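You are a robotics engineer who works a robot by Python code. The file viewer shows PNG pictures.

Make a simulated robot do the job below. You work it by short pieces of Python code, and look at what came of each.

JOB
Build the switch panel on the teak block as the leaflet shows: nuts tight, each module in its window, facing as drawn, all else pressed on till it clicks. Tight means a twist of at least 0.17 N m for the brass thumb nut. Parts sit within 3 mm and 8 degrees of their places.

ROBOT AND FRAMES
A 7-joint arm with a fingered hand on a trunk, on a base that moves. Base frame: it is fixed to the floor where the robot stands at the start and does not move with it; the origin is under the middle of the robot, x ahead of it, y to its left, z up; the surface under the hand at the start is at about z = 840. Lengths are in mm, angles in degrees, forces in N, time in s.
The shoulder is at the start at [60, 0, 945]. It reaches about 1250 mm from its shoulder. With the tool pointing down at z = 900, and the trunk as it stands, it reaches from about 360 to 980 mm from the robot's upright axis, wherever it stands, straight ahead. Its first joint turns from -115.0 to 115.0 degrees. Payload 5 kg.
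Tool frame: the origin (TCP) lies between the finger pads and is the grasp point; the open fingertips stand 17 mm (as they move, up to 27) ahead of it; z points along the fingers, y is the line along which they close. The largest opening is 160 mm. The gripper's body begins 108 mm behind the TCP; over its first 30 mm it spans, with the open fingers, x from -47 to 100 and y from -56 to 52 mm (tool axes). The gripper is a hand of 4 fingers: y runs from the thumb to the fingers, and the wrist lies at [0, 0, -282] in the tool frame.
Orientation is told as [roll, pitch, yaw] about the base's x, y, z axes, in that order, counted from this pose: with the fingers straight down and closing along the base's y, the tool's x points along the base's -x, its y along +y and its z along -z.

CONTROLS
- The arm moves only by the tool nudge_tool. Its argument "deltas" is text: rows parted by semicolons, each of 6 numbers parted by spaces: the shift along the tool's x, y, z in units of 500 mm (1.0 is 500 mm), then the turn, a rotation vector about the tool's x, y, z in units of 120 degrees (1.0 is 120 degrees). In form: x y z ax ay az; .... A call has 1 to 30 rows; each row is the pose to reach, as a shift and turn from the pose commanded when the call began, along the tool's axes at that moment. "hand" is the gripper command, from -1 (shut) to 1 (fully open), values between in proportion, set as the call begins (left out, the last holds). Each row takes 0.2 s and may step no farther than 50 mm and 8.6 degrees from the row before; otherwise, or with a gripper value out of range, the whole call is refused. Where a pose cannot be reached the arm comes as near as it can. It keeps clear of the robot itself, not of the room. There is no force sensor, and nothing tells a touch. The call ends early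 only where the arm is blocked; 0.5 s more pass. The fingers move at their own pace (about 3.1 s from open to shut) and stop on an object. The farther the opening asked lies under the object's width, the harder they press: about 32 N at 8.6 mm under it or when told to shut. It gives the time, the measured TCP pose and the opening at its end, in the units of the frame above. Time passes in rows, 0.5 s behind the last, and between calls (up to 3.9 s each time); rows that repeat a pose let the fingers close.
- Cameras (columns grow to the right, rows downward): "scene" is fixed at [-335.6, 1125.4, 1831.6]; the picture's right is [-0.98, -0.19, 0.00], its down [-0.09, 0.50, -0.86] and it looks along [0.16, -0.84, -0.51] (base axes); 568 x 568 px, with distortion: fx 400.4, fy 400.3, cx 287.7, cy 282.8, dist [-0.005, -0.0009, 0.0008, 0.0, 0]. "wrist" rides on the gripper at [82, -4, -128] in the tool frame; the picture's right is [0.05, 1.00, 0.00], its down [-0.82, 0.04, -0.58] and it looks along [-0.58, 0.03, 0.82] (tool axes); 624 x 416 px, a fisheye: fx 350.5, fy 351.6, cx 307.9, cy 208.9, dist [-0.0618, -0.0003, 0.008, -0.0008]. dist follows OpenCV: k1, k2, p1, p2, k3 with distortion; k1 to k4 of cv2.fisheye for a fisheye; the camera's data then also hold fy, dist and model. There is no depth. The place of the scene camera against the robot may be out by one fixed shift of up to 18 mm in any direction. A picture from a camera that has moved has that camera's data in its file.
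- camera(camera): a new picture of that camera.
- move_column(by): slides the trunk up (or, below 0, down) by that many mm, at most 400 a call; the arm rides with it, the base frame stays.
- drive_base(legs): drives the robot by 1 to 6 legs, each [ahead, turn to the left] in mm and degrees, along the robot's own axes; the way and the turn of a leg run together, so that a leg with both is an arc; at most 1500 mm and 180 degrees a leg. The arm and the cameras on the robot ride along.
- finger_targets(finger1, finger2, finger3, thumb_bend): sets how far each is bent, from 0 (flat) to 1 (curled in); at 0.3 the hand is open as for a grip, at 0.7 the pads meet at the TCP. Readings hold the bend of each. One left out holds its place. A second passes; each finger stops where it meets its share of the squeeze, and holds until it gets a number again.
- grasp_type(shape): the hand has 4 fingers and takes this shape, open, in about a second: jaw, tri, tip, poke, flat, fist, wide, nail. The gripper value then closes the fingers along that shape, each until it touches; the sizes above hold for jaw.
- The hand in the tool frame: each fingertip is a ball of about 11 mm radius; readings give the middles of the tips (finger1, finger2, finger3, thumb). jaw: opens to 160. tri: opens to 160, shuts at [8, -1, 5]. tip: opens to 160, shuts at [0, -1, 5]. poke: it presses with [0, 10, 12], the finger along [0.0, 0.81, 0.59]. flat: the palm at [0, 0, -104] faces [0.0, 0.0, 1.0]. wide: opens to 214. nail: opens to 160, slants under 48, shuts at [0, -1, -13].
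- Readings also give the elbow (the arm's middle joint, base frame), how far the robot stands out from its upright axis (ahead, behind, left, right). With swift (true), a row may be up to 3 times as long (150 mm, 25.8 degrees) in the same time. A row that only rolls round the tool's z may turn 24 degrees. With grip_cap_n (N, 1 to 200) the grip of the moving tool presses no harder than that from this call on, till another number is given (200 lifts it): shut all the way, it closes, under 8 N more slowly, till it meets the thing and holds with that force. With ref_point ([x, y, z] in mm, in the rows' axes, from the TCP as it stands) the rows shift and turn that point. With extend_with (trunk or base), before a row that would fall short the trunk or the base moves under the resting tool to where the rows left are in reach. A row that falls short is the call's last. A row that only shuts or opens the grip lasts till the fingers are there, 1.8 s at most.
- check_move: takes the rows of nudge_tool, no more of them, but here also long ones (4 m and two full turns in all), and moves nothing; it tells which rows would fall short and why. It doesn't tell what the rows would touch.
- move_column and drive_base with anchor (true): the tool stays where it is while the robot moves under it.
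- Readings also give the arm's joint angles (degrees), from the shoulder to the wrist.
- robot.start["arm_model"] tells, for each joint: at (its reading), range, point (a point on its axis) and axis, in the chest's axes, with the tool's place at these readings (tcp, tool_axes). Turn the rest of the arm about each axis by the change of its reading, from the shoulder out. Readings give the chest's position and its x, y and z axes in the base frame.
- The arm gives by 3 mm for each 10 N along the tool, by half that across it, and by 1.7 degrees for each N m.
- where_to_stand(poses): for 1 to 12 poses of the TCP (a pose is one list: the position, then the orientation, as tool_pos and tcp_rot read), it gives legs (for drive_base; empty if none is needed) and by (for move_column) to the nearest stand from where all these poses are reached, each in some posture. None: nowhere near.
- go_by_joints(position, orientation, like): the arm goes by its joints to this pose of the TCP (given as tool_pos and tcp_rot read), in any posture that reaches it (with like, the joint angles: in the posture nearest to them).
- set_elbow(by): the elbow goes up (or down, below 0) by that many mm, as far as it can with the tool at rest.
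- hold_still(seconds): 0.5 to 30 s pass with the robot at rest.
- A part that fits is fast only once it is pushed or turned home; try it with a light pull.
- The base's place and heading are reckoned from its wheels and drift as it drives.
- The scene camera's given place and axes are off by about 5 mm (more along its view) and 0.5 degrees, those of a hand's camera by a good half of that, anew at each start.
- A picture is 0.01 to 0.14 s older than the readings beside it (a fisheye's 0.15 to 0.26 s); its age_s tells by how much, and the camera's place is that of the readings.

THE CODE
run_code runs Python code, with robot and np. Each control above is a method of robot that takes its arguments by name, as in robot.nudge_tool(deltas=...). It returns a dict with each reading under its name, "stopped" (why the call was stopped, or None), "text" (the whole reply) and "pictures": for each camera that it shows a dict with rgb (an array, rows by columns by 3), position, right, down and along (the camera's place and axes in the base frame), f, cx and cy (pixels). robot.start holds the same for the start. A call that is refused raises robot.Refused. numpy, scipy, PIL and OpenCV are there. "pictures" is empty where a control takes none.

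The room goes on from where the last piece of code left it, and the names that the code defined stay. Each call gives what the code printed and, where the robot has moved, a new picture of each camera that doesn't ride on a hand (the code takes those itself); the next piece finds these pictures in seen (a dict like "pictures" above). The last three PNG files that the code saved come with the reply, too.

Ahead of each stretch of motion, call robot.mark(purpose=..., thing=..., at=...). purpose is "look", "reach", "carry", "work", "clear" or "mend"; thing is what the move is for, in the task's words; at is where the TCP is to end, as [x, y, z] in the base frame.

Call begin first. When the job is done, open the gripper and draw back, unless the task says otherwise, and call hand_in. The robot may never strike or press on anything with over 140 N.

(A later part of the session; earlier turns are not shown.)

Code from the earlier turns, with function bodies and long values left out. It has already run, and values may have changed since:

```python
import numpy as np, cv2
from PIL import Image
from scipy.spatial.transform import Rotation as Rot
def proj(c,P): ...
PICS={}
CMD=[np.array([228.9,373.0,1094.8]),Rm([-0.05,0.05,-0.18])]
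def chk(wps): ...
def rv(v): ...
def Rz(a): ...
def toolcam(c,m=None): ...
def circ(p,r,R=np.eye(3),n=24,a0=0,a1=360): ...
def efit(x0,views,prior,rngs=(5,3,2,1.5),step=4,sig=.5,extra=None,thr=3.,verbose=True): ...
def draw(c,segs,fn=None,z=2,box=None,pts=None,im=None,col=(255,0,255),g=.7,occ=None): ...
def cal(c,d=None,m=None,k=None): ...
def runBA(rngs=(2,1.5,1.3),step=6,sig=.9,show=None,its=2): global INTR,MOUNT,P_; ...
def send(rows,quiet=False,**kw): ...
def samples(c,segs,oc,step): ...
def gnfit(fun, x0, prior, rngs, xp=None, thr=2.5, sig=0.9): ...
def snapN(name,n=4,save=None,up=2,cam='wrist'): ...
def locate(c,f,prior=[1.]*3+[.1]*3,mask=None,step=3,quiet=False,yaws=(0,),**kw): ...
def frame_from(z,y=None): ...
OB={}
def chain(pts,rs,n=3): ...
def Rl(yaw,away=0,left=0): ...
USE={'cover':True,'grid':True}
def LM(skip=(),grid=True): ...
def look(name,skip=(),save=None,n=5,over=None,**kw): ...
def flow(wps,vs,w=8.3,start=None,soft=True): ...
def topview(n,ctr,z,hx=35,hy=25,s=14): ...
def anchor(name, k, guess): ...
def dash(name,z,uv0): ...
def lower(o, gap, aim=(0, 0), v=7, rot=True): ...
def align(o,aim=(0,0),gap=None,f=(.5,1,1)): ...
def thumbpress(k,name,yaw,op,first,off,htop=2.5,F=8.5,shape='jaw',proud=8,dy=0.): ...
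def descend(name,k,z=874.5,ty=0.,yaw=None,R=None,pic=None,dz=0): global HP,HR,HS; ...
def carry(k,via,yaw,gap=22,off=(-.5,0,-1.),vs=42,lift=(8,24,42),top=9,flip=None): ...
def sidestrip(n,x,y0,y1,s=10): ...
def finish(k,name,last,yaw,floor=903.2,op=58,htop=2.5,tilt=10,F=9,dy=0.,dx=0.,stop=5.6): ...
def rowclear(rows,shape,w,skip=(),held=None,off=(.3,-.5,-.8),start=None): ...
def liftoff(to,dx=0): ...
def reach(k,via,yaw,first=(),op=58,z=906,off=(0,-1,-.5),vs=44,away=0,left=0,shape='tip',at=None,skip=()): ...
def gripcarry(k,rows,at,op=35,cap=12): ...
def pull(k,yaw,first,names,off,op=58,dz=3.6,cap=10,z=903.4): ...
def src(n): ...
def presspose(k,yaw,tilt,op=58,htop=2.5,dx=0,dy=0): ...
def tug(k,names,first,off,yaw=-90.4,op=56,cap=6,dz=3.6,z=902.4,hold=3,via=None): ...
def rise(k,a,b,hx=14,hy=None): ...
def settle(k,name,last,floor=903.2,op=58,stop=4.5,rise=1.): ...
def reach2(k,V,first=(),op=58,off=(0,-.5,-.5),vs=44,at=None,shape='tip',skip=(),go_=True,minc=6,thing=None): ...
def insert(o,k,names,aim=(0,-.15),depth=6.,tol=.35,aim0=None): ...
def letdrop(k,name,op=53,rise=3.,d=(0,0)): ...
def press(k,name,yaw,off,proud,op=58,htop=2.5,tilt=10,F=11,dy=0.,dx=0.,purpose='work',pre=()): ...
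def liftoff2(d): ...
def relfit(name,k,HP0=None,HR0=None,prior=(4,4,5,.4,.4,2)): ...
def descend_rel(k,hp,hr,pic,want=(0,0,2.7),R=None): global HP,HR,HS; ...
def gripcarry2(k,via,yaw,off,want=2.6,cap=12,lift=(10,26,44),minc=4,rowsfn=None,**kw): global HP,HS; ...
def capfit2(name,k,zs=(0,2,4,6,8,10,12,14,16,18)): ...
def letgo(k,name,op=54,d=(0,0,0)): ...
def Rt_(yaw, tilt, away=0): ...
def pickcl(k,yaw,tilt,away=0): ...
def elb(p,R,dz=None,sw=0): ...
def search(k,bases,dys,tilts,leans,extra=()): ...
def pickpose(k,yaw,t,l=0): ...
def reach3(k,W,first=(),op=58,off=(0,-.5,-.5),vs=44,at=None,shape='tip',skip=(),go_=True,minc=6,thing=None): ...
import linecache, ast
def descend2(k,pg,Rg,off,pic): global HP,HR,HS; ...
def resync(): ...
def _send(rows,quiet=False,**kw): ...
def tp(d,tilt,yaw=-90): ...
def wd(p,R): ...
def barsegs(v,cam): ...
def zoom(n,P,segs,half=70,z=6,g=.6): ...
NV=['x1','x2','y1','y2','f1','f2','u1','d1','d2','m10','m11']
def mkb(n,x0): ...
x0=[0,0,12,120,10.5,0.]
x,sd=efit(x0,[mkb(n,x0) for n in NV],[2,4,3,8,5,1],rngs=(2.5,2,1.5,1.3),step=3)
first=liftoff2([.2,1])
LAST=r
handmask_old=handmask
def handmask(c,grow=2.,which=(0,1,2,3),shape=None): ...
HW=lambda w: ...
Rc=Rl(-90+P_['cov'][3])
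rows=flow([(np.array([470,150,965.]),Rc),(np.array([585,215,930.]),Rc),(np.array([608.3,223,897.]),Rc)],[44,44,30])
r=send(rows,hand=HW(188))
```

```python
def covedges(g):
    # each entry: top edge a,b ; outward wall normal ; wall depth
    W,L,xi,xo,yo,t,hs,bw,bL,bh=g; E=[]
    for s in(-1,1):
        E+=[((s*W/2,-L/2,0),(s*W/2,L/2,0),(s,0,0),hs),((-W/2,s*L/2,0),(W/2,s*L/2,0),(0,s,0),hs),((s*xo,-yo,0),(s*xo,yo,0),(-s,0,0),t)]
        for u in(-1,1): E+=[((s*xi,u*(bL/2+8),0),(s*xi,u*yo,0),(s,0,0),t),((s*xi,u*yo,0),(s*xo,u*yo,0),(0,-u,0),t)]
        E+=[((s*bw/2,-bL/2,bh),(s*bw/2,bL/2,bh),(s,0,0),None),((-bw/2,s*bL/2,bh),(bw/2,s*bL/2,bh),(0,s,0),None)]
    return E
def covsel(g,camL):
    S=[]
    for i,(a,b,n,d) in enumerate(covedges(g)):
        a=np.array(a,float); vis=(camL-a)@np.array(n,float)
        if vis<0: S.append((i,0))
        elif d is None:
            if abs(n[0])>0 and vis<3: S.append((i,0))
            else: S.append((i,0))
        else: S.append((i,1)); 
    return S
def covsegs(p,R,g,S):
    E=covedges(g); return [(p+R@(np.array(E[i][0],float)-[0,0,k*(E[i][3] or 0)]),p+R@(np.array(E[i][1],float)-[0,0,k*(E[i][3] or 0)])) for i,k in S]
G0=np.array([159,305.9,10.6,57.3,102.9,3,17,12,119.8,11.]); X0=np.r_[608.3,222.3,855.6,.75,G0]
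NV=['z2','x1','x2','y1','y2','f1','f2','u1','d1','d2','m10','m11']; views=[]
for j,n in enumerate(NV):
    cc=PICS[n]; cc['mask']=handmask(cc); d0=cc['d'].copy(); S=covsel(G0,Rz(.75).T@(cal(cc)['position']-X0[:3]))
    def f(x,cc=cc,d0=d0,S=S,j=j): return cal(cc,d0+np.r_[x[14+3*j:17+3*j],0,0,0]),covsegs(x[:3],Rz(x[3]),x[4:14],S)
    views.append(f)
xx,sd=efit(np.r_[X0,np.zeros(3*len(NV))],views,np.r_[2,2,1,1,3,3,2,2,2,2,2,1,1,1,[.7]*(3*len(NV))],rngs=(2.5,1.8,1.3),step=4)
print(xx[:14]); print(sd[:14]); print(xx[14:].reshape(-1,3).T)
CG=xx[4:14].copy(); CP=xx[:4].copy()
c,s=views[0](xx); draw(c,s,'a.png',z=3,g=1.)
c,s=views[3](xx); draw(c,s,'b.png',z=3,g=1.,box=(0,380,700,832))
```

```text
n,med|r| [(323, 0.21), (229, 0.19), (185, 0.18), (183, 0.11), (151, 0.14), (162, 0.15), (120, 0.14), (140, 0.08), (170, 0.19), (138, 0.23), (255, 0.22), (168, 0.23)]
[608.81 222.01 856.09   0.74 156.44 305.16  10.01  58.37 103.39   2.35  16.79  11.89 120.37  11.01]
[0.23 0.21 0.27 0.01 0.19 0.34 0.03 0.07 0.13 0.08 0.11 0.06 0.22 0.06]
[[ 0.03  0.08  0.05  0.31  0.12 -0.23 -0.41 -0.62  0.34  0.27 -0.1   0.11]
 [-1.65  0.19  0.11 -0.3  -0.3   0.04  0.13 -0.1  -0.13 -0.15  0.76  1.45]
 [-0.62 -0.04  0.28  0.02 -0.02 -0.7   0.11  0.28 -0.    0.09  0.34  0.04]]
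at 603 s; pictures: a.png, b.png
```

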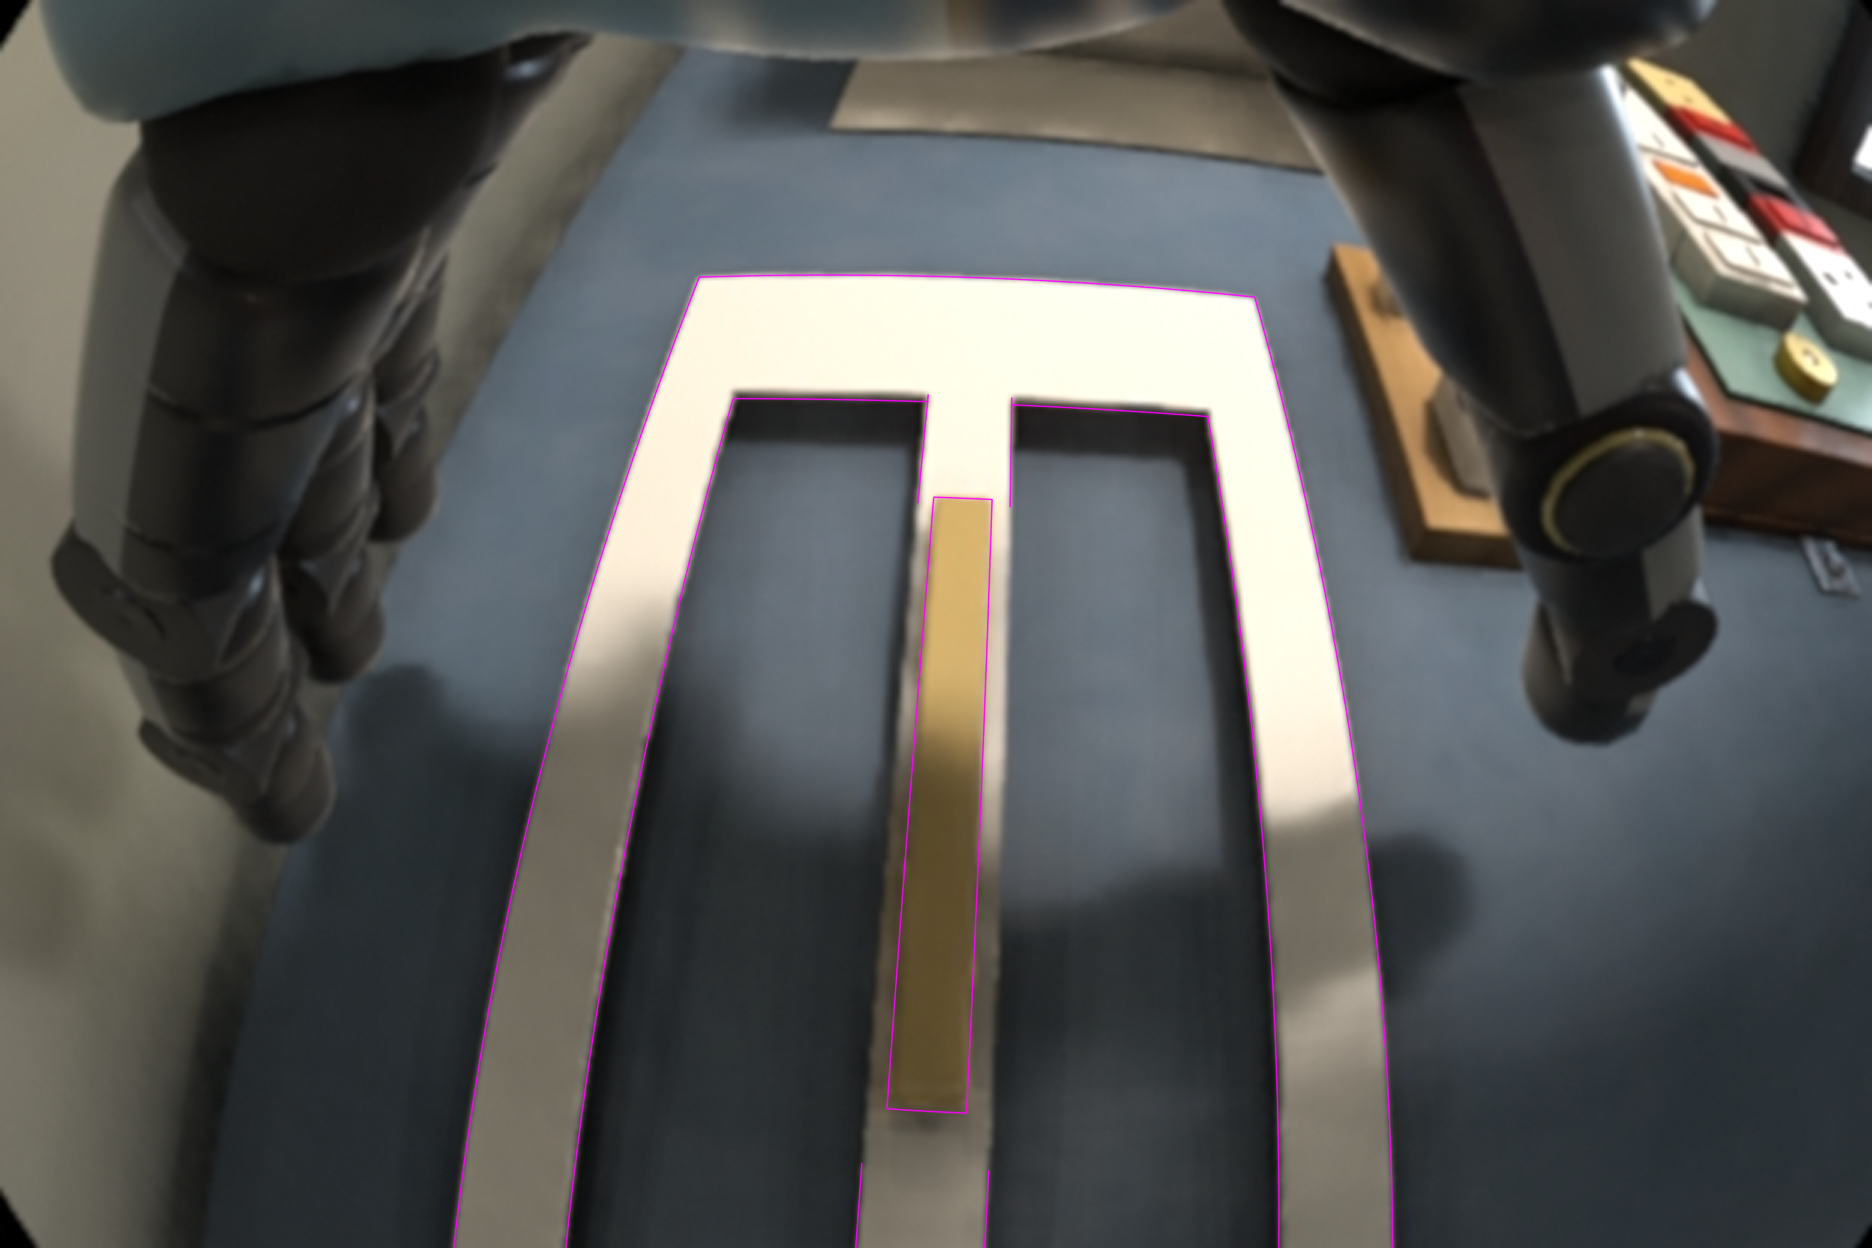

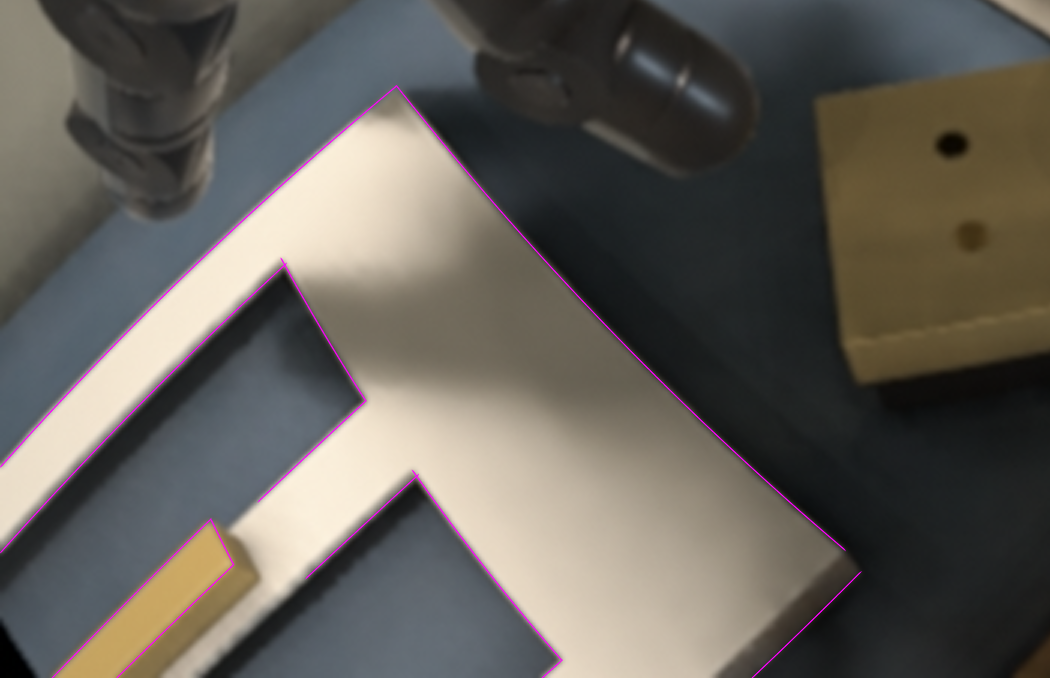

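```python
def covhand(name,p0_,R0_,prior=(2,2,3,.5,.5,1),fn=None,rngs=(4,2.5,1.5,1.3),mask=None,skipedges=()):
    cc=PICS[name]; cc['mask']=handmask(cc) if mask is None else mask; cal(cc); tc=toolcam(cc); S=[s for s in covsel(CG,R0_.T@(tc['position']-p0_)) if s[0] not in skipedges]
    P,T=samples(tc,covsegs(p0_,R0_,CG,S),None,3); best=None
    for st in [(0,0,0),(0,2,0),(0,-2,0),(2,0,0),(-2,0,0),(0,0,2),(0,0,-2),(0,4,0),(0,-4,0)]:
        o=gnfit(lambda x:(tc,p0_+x[:3]+(P-p0_)@rv(x[3:]).T,T),np.r_[st,0,0,0],prior,rngs,thr=2.,sig=.6)
        if best is None or o[2]>best[2]: best=o
    x=best[0]; p=p0_+x[:3]; R=rv(x[3:])@R0_; print('cover in tool',p,'moved',x,'sd',best[1],'score %.0f/%d'%best[2:4])
    if fn: draw(tc,covsegs(p,R,CG,S),fn,z=2,g=.9)
    return p,R
pt,Rt=PICS['z2']['true']; HP,HR=covhand('z2',Rt.T@(CP[:3]-pt),Rt.T@Rz(CP[3]))
p=CMD[0].copy(); R=CMD[1].copy(); q=p+R@(HP-[0,0,2.6])
r=send(flow([(q,R)],12),hand=HW(178)); print(r['fingertips'])
cc=snapN('z3',5); cc['shape']='wide'; HP,HR=covhand('z3',np.array([0,0,2.6]),HR,fn='a.png')
```

```text
cover in tool [ 0.02  0.2  42.15] moved [ 1.2  -0.1  -0.62 -0.23  0.14 -0.05] sd [0.15 0.03 0.06 0.06 0.04 0.02] score 382/440
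t 604.2 pos [608.9, 223.0, 856.1] rot [0.0, -0.3, -89.4] err [ 0.4 -0.  -1.3] [-0.3 -0.  -0.1] w 177.2 stop None
[[30.4, 99.1, 1.3], [-0.6, 100.2, 0.8], [-29.4, 100.0, 1.0], [0.4, -100.7, -1.3]]
frames off [0.4 0.5 3.2 2.4 0.9]
cover in tool [-1.17  0.52  2.07] moved [-1.17  0.52 -0.53  0.14 -0.06 -0.03] sd [0.17 0.03 0.04 0.04 0.03 0.02] score 372/435
at 604 s; pictures: scene, a.png
```

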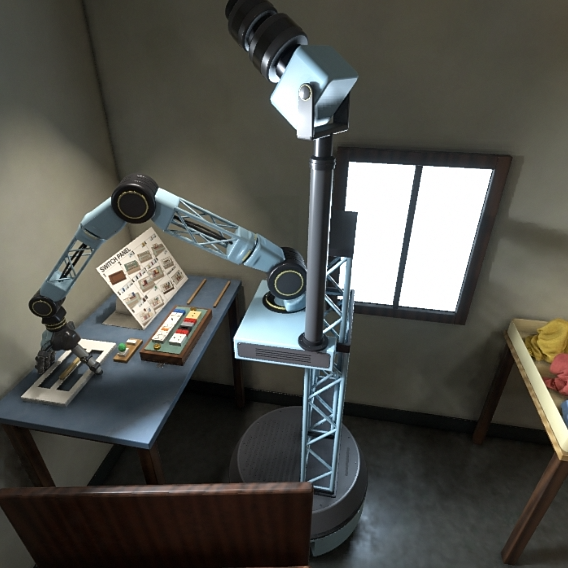

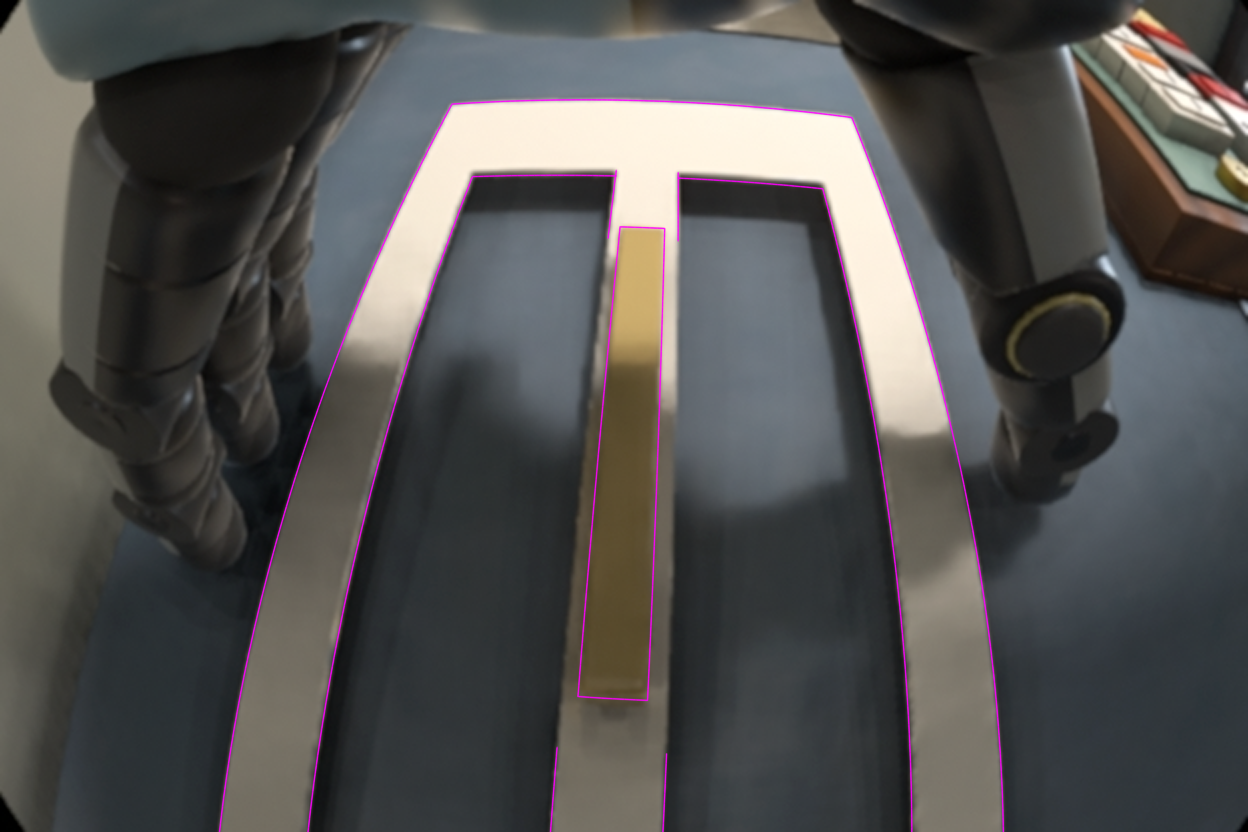

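```python
robot.mark(purpose='carry',thing='white cover plate',at=[322,-33,897])
p=CMD[0].copy(); R=CMD[1].copy(); g=p+R@[-.8,0,.8]
r=send([(g,R)]*5+[(g+[0,0,z],R) for z in(1.5,6,14,22,25)],hand=HW(135),grip_cap_n=26); print(r['fingertips'])
cc=snapN('z4',5); cc['shape']='wide'; HP,HR=covhand('z4',np.array([-.4,0.5,1.5]),HR,prior=(2,4,3,1.5,1.5,2),fn='a.png'); print(np.degrees(Rot.from_matrix(R@HR).as_rotvec()))
```

```text
t 606.4 pos [607.5, 222.0, 880.8] rot [0.0, -0.3, -89.4] err [-1.  -0.2 -0.8] [-0.3 -0.  -0.1] w 149.7 stop None
[[29.4, 83.1, 6.8], [0.4, 83.0, 6.0], [-29.6, 82.9, 6.3], [0.1, -91.2, 3.6]]
frames off [1.3 2.6 0.2 1.3 5.7]
cover in tool [-0.59 -1.57  1.85] moved [-0.19 -2.07  0.35 -0.53 -0.27 -0.02] sd [0.16 0.03 0.05 0.04 0.03 0.02] score 345/388
[-0.13 -0.66  0.96]
at 606 s; pictures: scene, a.png
```

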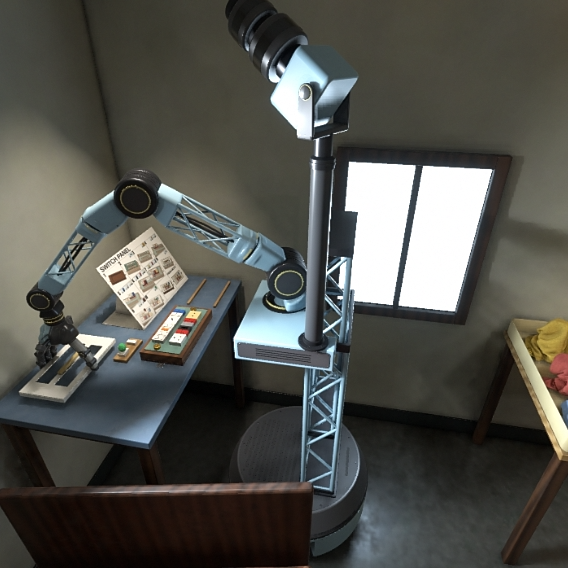

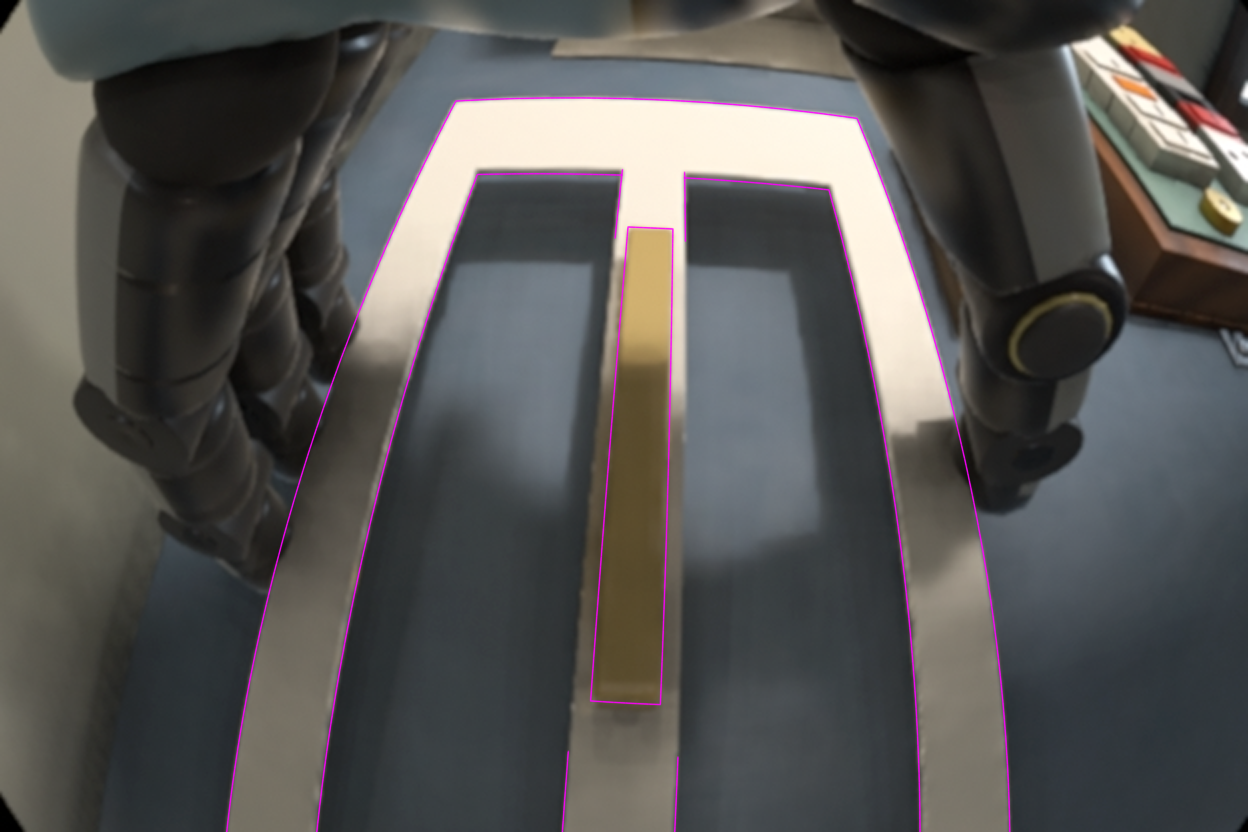

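```python
USE['cover']=False; OB.pop('cover'); OB.pop('bar')
gq=P_['blk'][:4]+P_['gridB']; CT=np.r_[gq[:2],P_['blk'][2]+17.4]; CR=Rz(gq[3]); print(CT,gq[3])
R2=CR@HR.T; tgt=CT+[0,0,19]-R2@HP-np.array([-1,-.7,0]); R=CMD[1].copy()
rows=flow([(np.array([600,222,925.]),R),(np.array([480,205,943.]),R),(np.array([355,85,944.]),R2),(tgt+[0,0,26],R2),(tgt,R2)],[22,36,36,32,10]); print(len(rows)); chk(rows)
r=send(rows); print(r['fingertips'])
def covlook(name,fn='a.png',prior=(1,1.5,1,.7,.7,.7)):
    global HP,HR
    cc=snapN(name,6); cc['shape']='wide'; HP,HR=covhand(name,HP,HR,prior=prior,rngs=(2.5,1.5,1.3)); tc=toolcam(cc); m=handmask(cc).astype(np.uint8)
    W,L,xi,xo,yo,t,hs,bw,bL,bh=CG
    for x0,x1,y0,y1,z0,z1 in [(-W/2,-xo,-L/2,L/2,-t,0),(xo,W/2,-L/2,L/2,-t,0),(-xi,xi,-L/2,L/2,-t,0),(-W/2,W/2,-L/2,-yo,-t,0),(-W/2,W/2,yo,L/2,-t,0),(-bw/2,bw/2,-bL/2,bL/2,0,bh),(-W/2,-W/2+3,-L/2,L/2,-hs,0),(W/2-3,W/2,-L/2,L/2,-hs,0),(-W/2,W/2,-L/2,-L/2+3,-hs,0)]:
        ny=int(np.ceil((y1-y0)/15)); nx=int(np.ceil((x1-x0)/25))
        for i in range(ny):
            for j in range(nx):
                Q=np.array([(x0+(x1-x0)*(j+a)/nx,y0+(y1-y0)*(i+b)/ny,z) for a in(0,1) for b in(0,1) for z in(z0,z1)])
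                cv2.fillConvexPoly(m,cv2.convexHull(np.clip(proj(tc,HP+Q@HR.T),-2000,2000).round().astype(np.int32)),1)
    m=cv2.dilate(m,np.ones((4,4),np.uint8))>0; c=locate(cc,LM(),mask=m); pt,Rt=cc['true']; pc=pt+Rt@HP; Rc_=Rt@HR; a=np.degrees(Rot.from_matrix(Rc_@CR.T).as_rotvec())
    print('cover - seat',pc-CT,'angles',a)
    s,oc=LM()(P_); i2=draw(c,s,None,z=3,col=(0,255,255),g=.7,occ=oc); i0=draw(c,[],None,z=3,g=.7); mm=cv2.resize(m[::-1,::-1].astype(np.uint8),None,fx=3,fy=3,interpolation=0)>0; i2[mm]=i0[mm]
    draw(c,covsegs(pc,Rc_,CG,covsel(CG,Rc_.T@(c['position']-pc))),fn,z=3,im=i2,box=(180,60,1100,832)); return pc-CT,a
e,a=covlook('z5')
```

```text
[321.63 -32.68 895.64] -0.3508727627340977
19
every row is in reach
fingertips at the last pose, as now bent (base frame): [[407.0, -2.0, 908.0], [407.0, -32.0, 909.0], [407.0, -62.0, 909.0], [233.0, -30.0, 913.0]]
t 610.6 pos [323.8, -31.6, 918.1] rot [-0.7, 0.2, -90.4] err [-0.4 -0.2  1.6] [0.1 0.  0.2] w 149.8 stop None
[[30.2, 81.9, 7.5], [0.1, 81.8, 7.8], [-30.3, 82.5, 6.7], [0.1, -91.2, 3.6]]
frames off [4.  2.1 1.7 1.4 5.4 5.9]
cover in tool [-0.57 -2.28  2.05] moved [ 0.02 -0.71  0.2   0.01 -0.2   0.01] sd [0.17 0.03 0.05 0.05 0.03 0.02] score 326/391
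vis-cmd [-0.14 -0.79  1.09] [ 0.1  -0.1   0.09] sd [0.08 0.06 0.09] score 360/546 0.44
cover - seat [ 0.15 -0.06 19.89] angles [-0.1  -0.09  0.09]
at 611 s; pictures: scene, a.png
```

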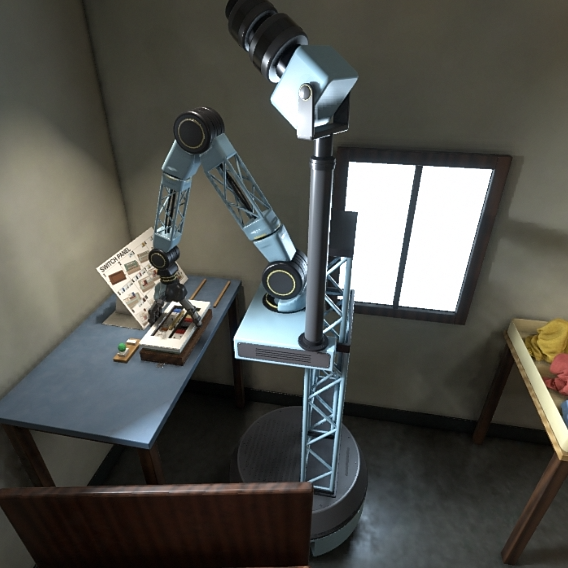

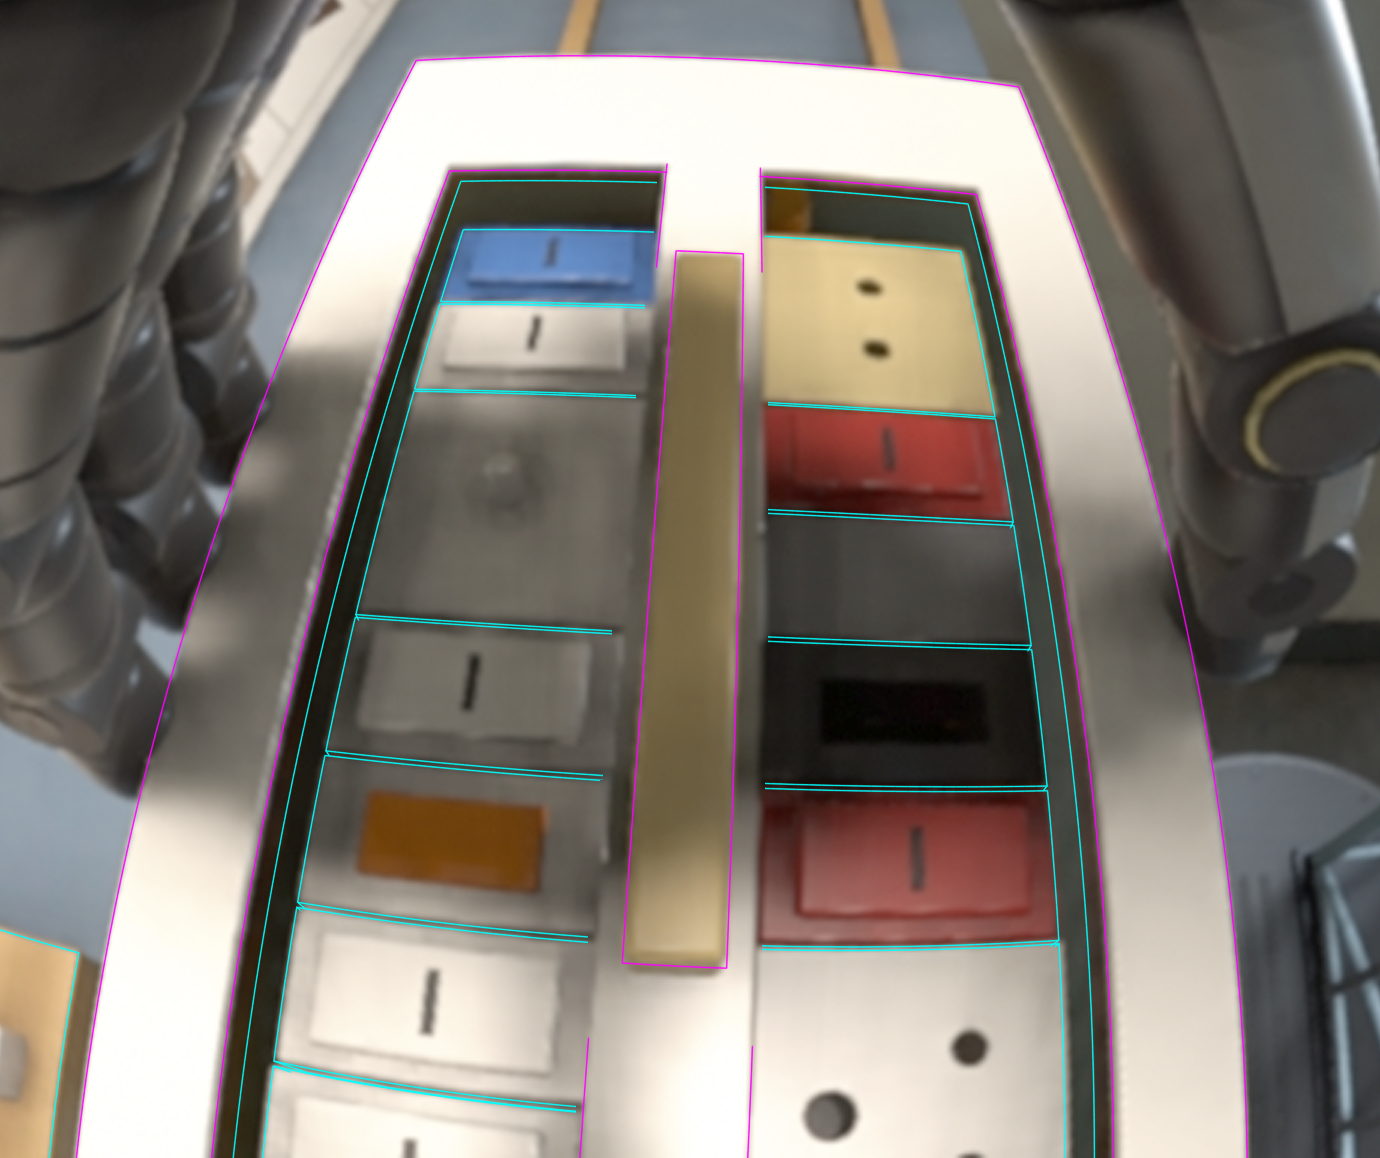

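```python
p=CMD[0].copy(); R=rv(-a*.7)@CMD[1]; d=np.r_[-e[:2],0]; dz=7.5-e[2]
r=send([(p+d+[0,0,dz*u],R) for u in(.2,.55,.85,.98,1)]); e,a=covlook('z6')
```

```text
t 611.7 pos [323.3, -32.5, 904.2] rot [-0.7, 0.2, -90.4] err [-0.8 -1.2  0.1] [ 0.  -0.   0.2] w 149.7 stop None
frames off [7.5 2.2 0.7 1.6 0.6 7.4]
cover in tool [-0.34 -2.62  2.09] moved [ 0.23 -0.34  0.04  0.07  0.17  0.02] sd [0.21 0.03 0.05 0.05 0.04 0.02] score 300/369
vis-cmd [-0.12 -1.56  0.65] [ 0.07 -0.15  0.14] sd [0.07 0.05 0.09] score 327/479 0.36
cover - seat [-0.32 -0.53  7.03] angles [ 0.1  -0.    0.05]
at 612 s; pictures: scene, a.png
```

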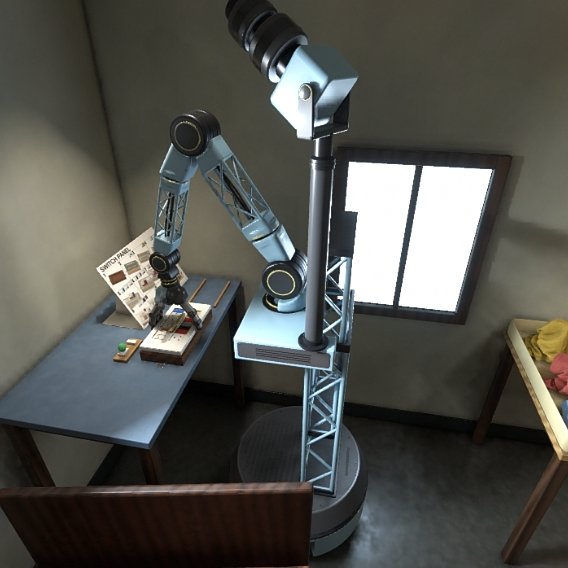

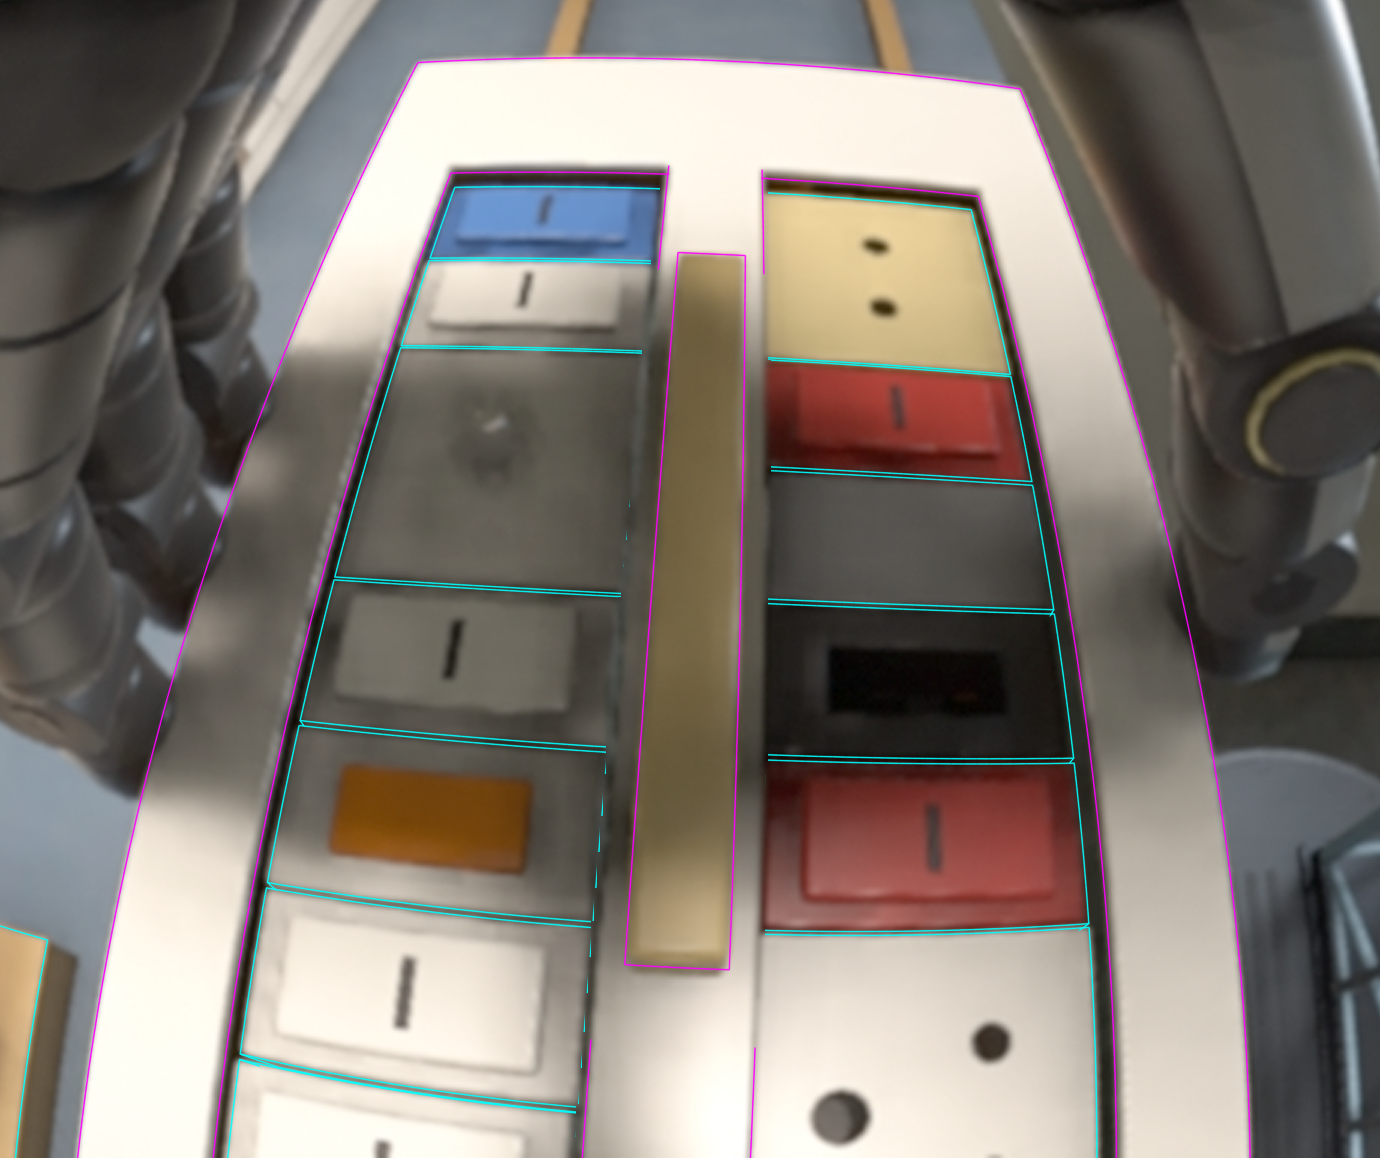

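```python
robot.mark(purpose='work',thing='white cover plate, press on',at=[324,-32,897])
p=CMD[0].copy(); R=CMD[1].copy(); d=np.r_[-e[:2]*.8,0]; dz=-e[2]
r=send([(p+d+[0,0,dz*u],R) for u in(.1,.35,.6,.85,1,1)]); print(r['fingertips']); e,a=covlook('z7')
```

```text
t 613.0 pos [324.8, -32.0, 899.8] rot [-0.6, 0.1, -90.4] err [ 0.5 -1.1  2.7] [-0.1 -0.1  0.2] w 149.9 stop None
[[30.2, 81.9, 7.5], [0.1, 81.8, 7.8], [-30.3, 82.5, 6.7], [0.0, -92.9, 3.0]]
frames off [2.5 7.  1.9 1.  1.  5.3]
cover in tool [-0.74 -2.72  1.92] moved [-0.4  -0.09 -0.18  0.04 -0.04 -0.  ] sd [0.16 0.02 0.05 0.04 0.03 0.02] score 321/380
vis-cmd [ 0.32 -0.51  2.53] [-0.09 -0.01  0.24] sd [0.07 0.06 0.11] score 268/399 0.36
cover - seat [0.27 0.53 2.06] angles [-0.09  0.18  0.16]
at 613 s; pictures: scene, a.png
```

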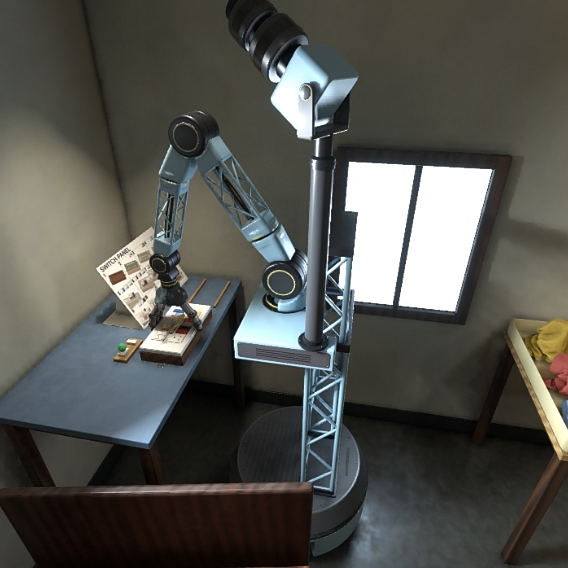

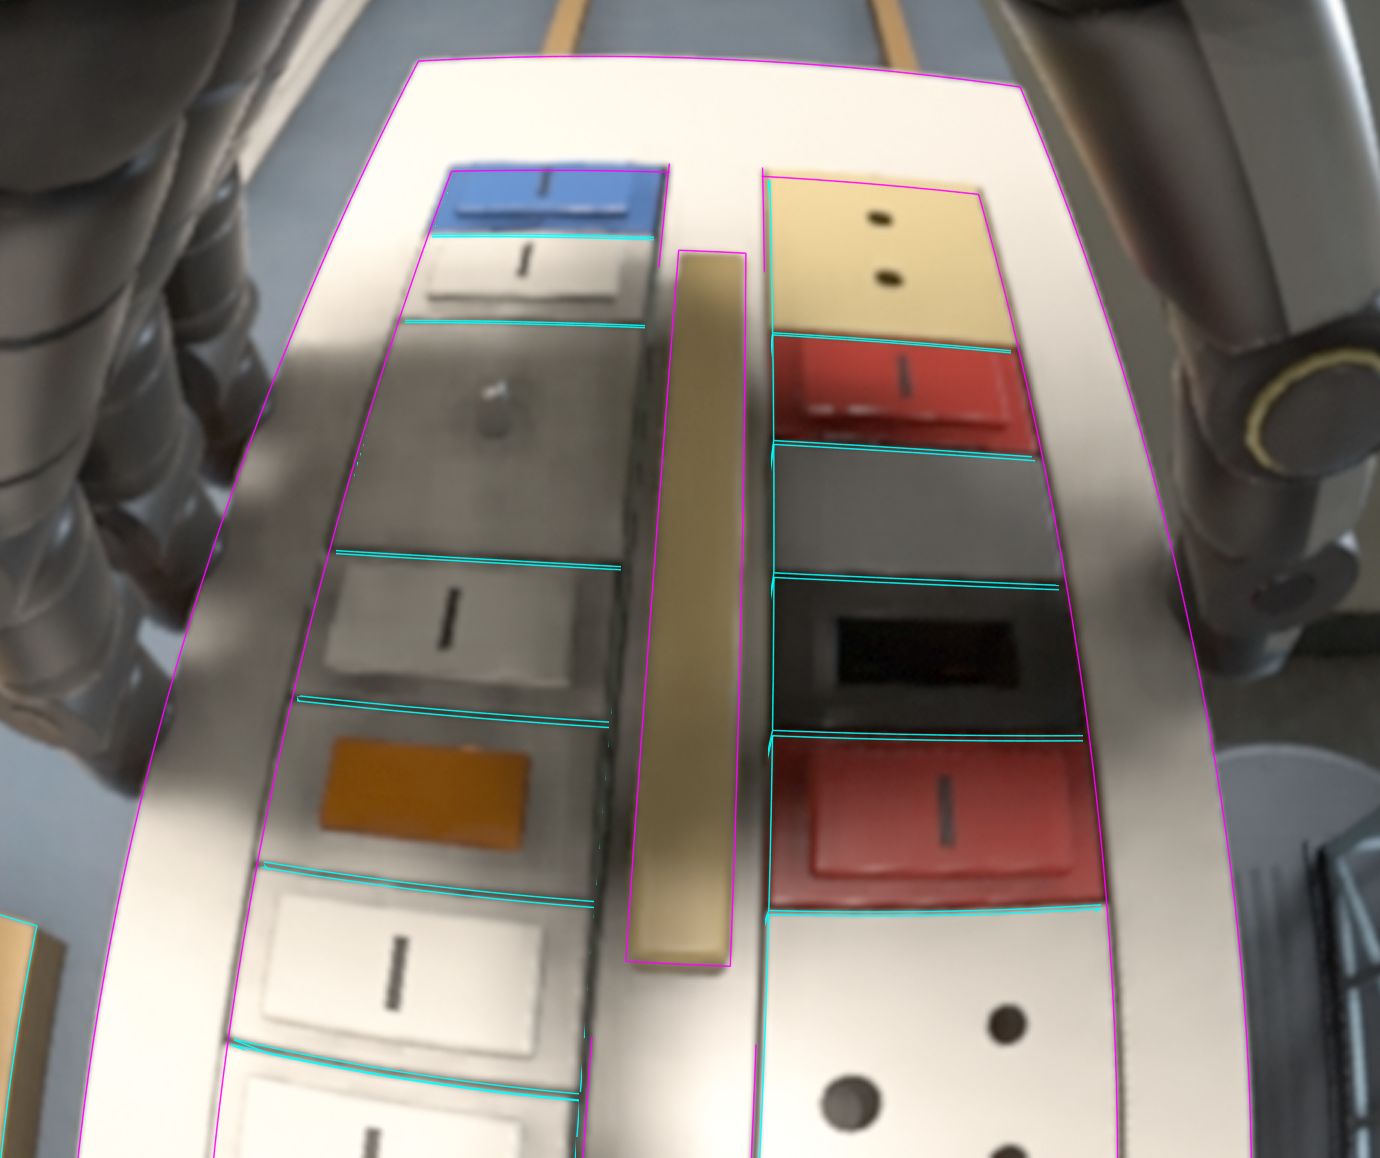

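```python
p=CMD[0].copy(); R=CMD[1].copy()
r=send([(p+[-.2,-.3,z],R) for z in(-1,-3,-5,-5.5,-5.5)],hand=HW(130),grip_cap_n=32); print(r['fingertips']); e,a=covlook('z8')
```

```text
t 614.2 pos [324.2, -32.0, 898.3] rot [-0.4, 0.3, -90.4] err [ 0.1 -0.8  6.7] [ 0.1 -0.3  0.2] w 149.8 stop None
[[29.5, 82.2, 7.7], [0.4, 80.7, 7.0], [-30.3, 82.5, 6.7], [0.0, -92.9, 3.0]]
frames off [4.8 2.  7.3 0.9 0.6 0.8]
cover in tool [-0.38 -2.71  0.88] moved [ 0.35  0.01 -1.04  0.13 -0.05  0.  ] sd [0.21 0.03 0.05 0.04 0.04 0.02] score 319/385
vis-cmd [ 1.19 -0.57  5.16] [ 0.01 -0.29  0.18] sd [0.06 0.06 0.11] score 286/429 0.36
cover - seat [0.98 0.53 0.22] angles [-0.04  0.03  0.09]
at 614 s; pictures: scene, a.png
```

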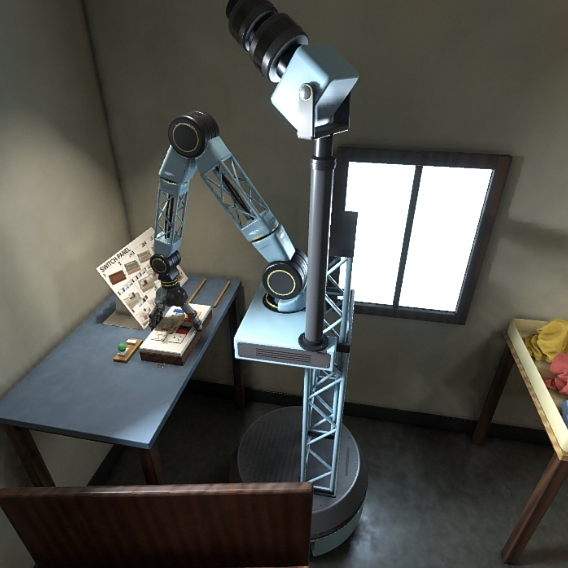

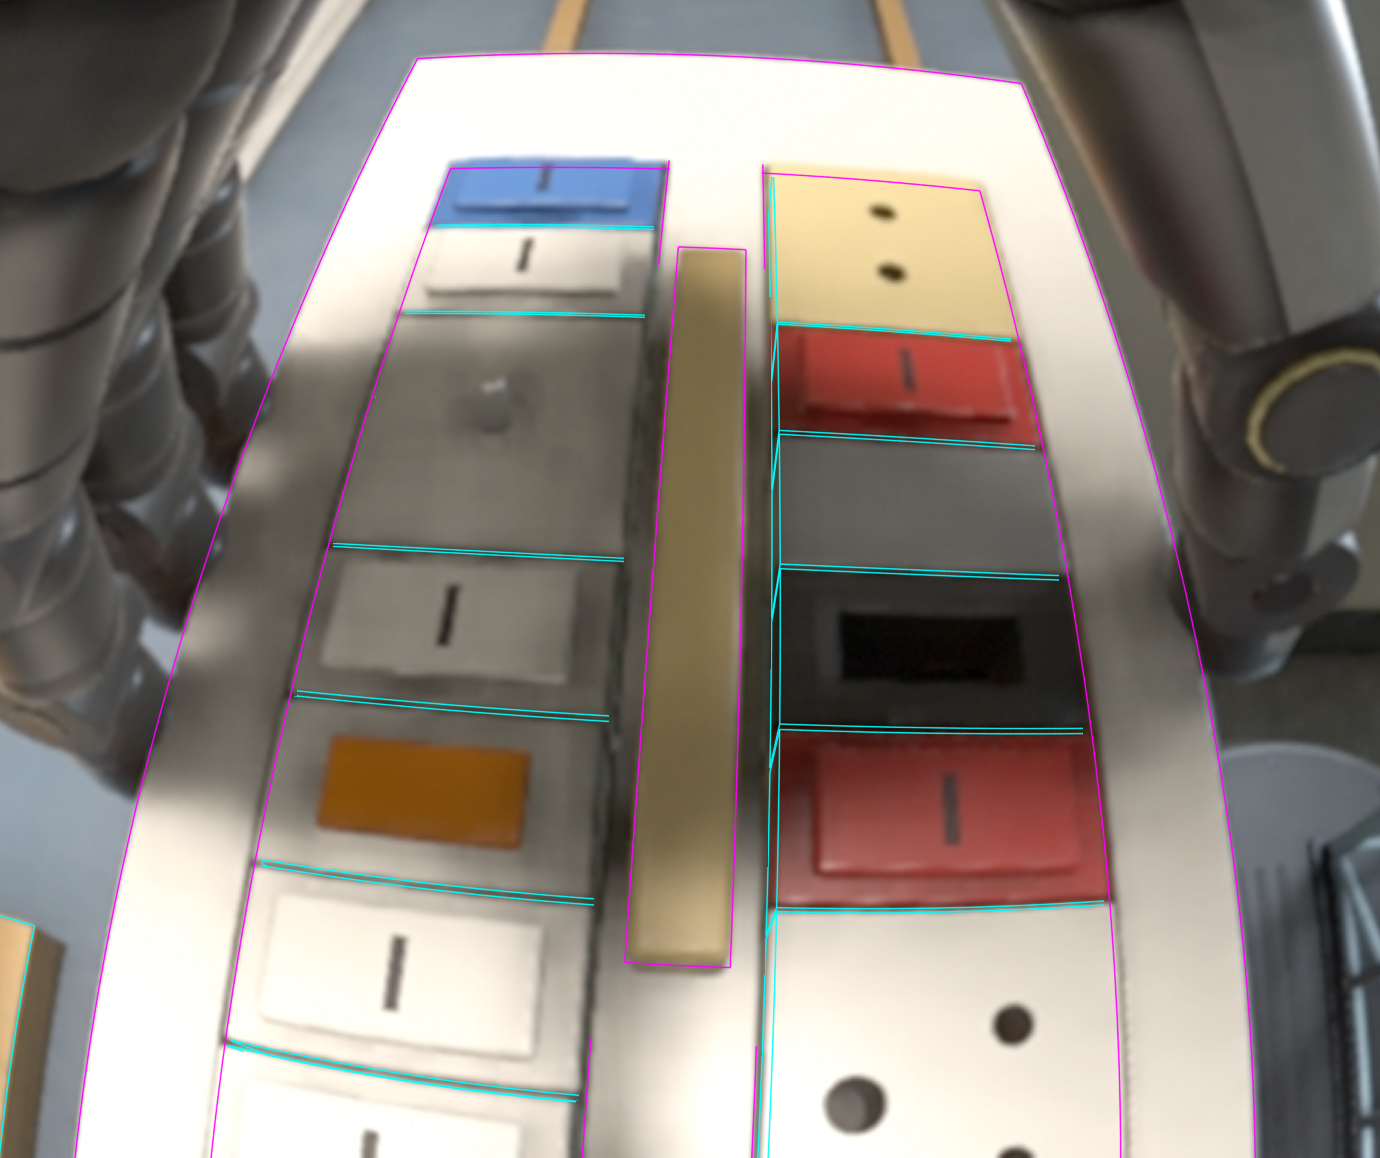

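```python
p=CMD[0].copy(); R=CMD[1].copy()
r=send([(p+[-.3,0,z],R) for z in(-2,-3.5,-3.5)]); print(r['fingertips']); e1,a1=covlook('z9',fn='b.png'); pz=PICS['z9']['true'][0][2]
p=CMD[0].copy(); up=pz-p[2]; print('lag',up)
robot.mark(purpose='work',thing='white cover plate, light pull',at=[324,-32,898])
r=send([(p+[0,0,z],R) for z in(up*.4,up*.8,up,up+1.2,up+2.4,up+3.,up+3.)]); print(r['fingertips']); e,a=covlook('z10')
```

```text
t 614.9 pos [324.7, -31.6, 895.8] rot [-0.5, 0.3, -90.4] err [ 0.9 -0.4  7.7] [ 0.1 -0.2  0.2] w 148.2 stop None
[[30.2, 82.8, 7.4], [0.2, 81.7, 6.5], [-29.9, 82.8, 6.7], [0.1, -90.8, 4.1]]
frames off [2.4 2.5 3.8 3.8 7.9 2.2]
cover in tool [-0.47 -1.58  0.2 ] moved [-0.08  1.12 -0.68 -0.16 -0.06  0.  ] sd [0.18 0.03 0.05 0.04 0.03 0.02] score 312/379
vis-cmd [ 0.29 -0.5   7.87] [ 0.05 -0.19  0.15] sd [0.06 0.06 0.11] score 294/426 0.36
cover - seat [0.9 0.5 0.1] angles [-0.06 -0.03  0.06]
lag 7.872158083038357
t 616.4 pos [324.4, -32.3, 898.0] rot [-0.9, 0.1, -90.5] err [ 0.6 -1.1 -0.9] [-0.1  0.2  0.1] w 148.2 stop None
[[30.2, 82.8, 7.4], [0.2, 83.0, 5.9], [-29.9, 82.8, 6.7], [0.1, -90.8, 4.1]]
cover in tool [-0.33 -1.53  1.55] moved [ 0.13  0.06  1.34 -0.25 -0.01  0.02] sd [0.21 0.03 0.05 0.04 0.04 0.02] score 310/379
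vis-cmd [-0.23 -0.48 -1.45] [0.07 0.01 0.14] sd [0.06 0.06 0.11] score 287/429 0.34
cover - seat [0.42 0.66 0.31] angles [-0.05 -0.08  0.02]
at 616 s; pictures: scene, b.png, a.png
```

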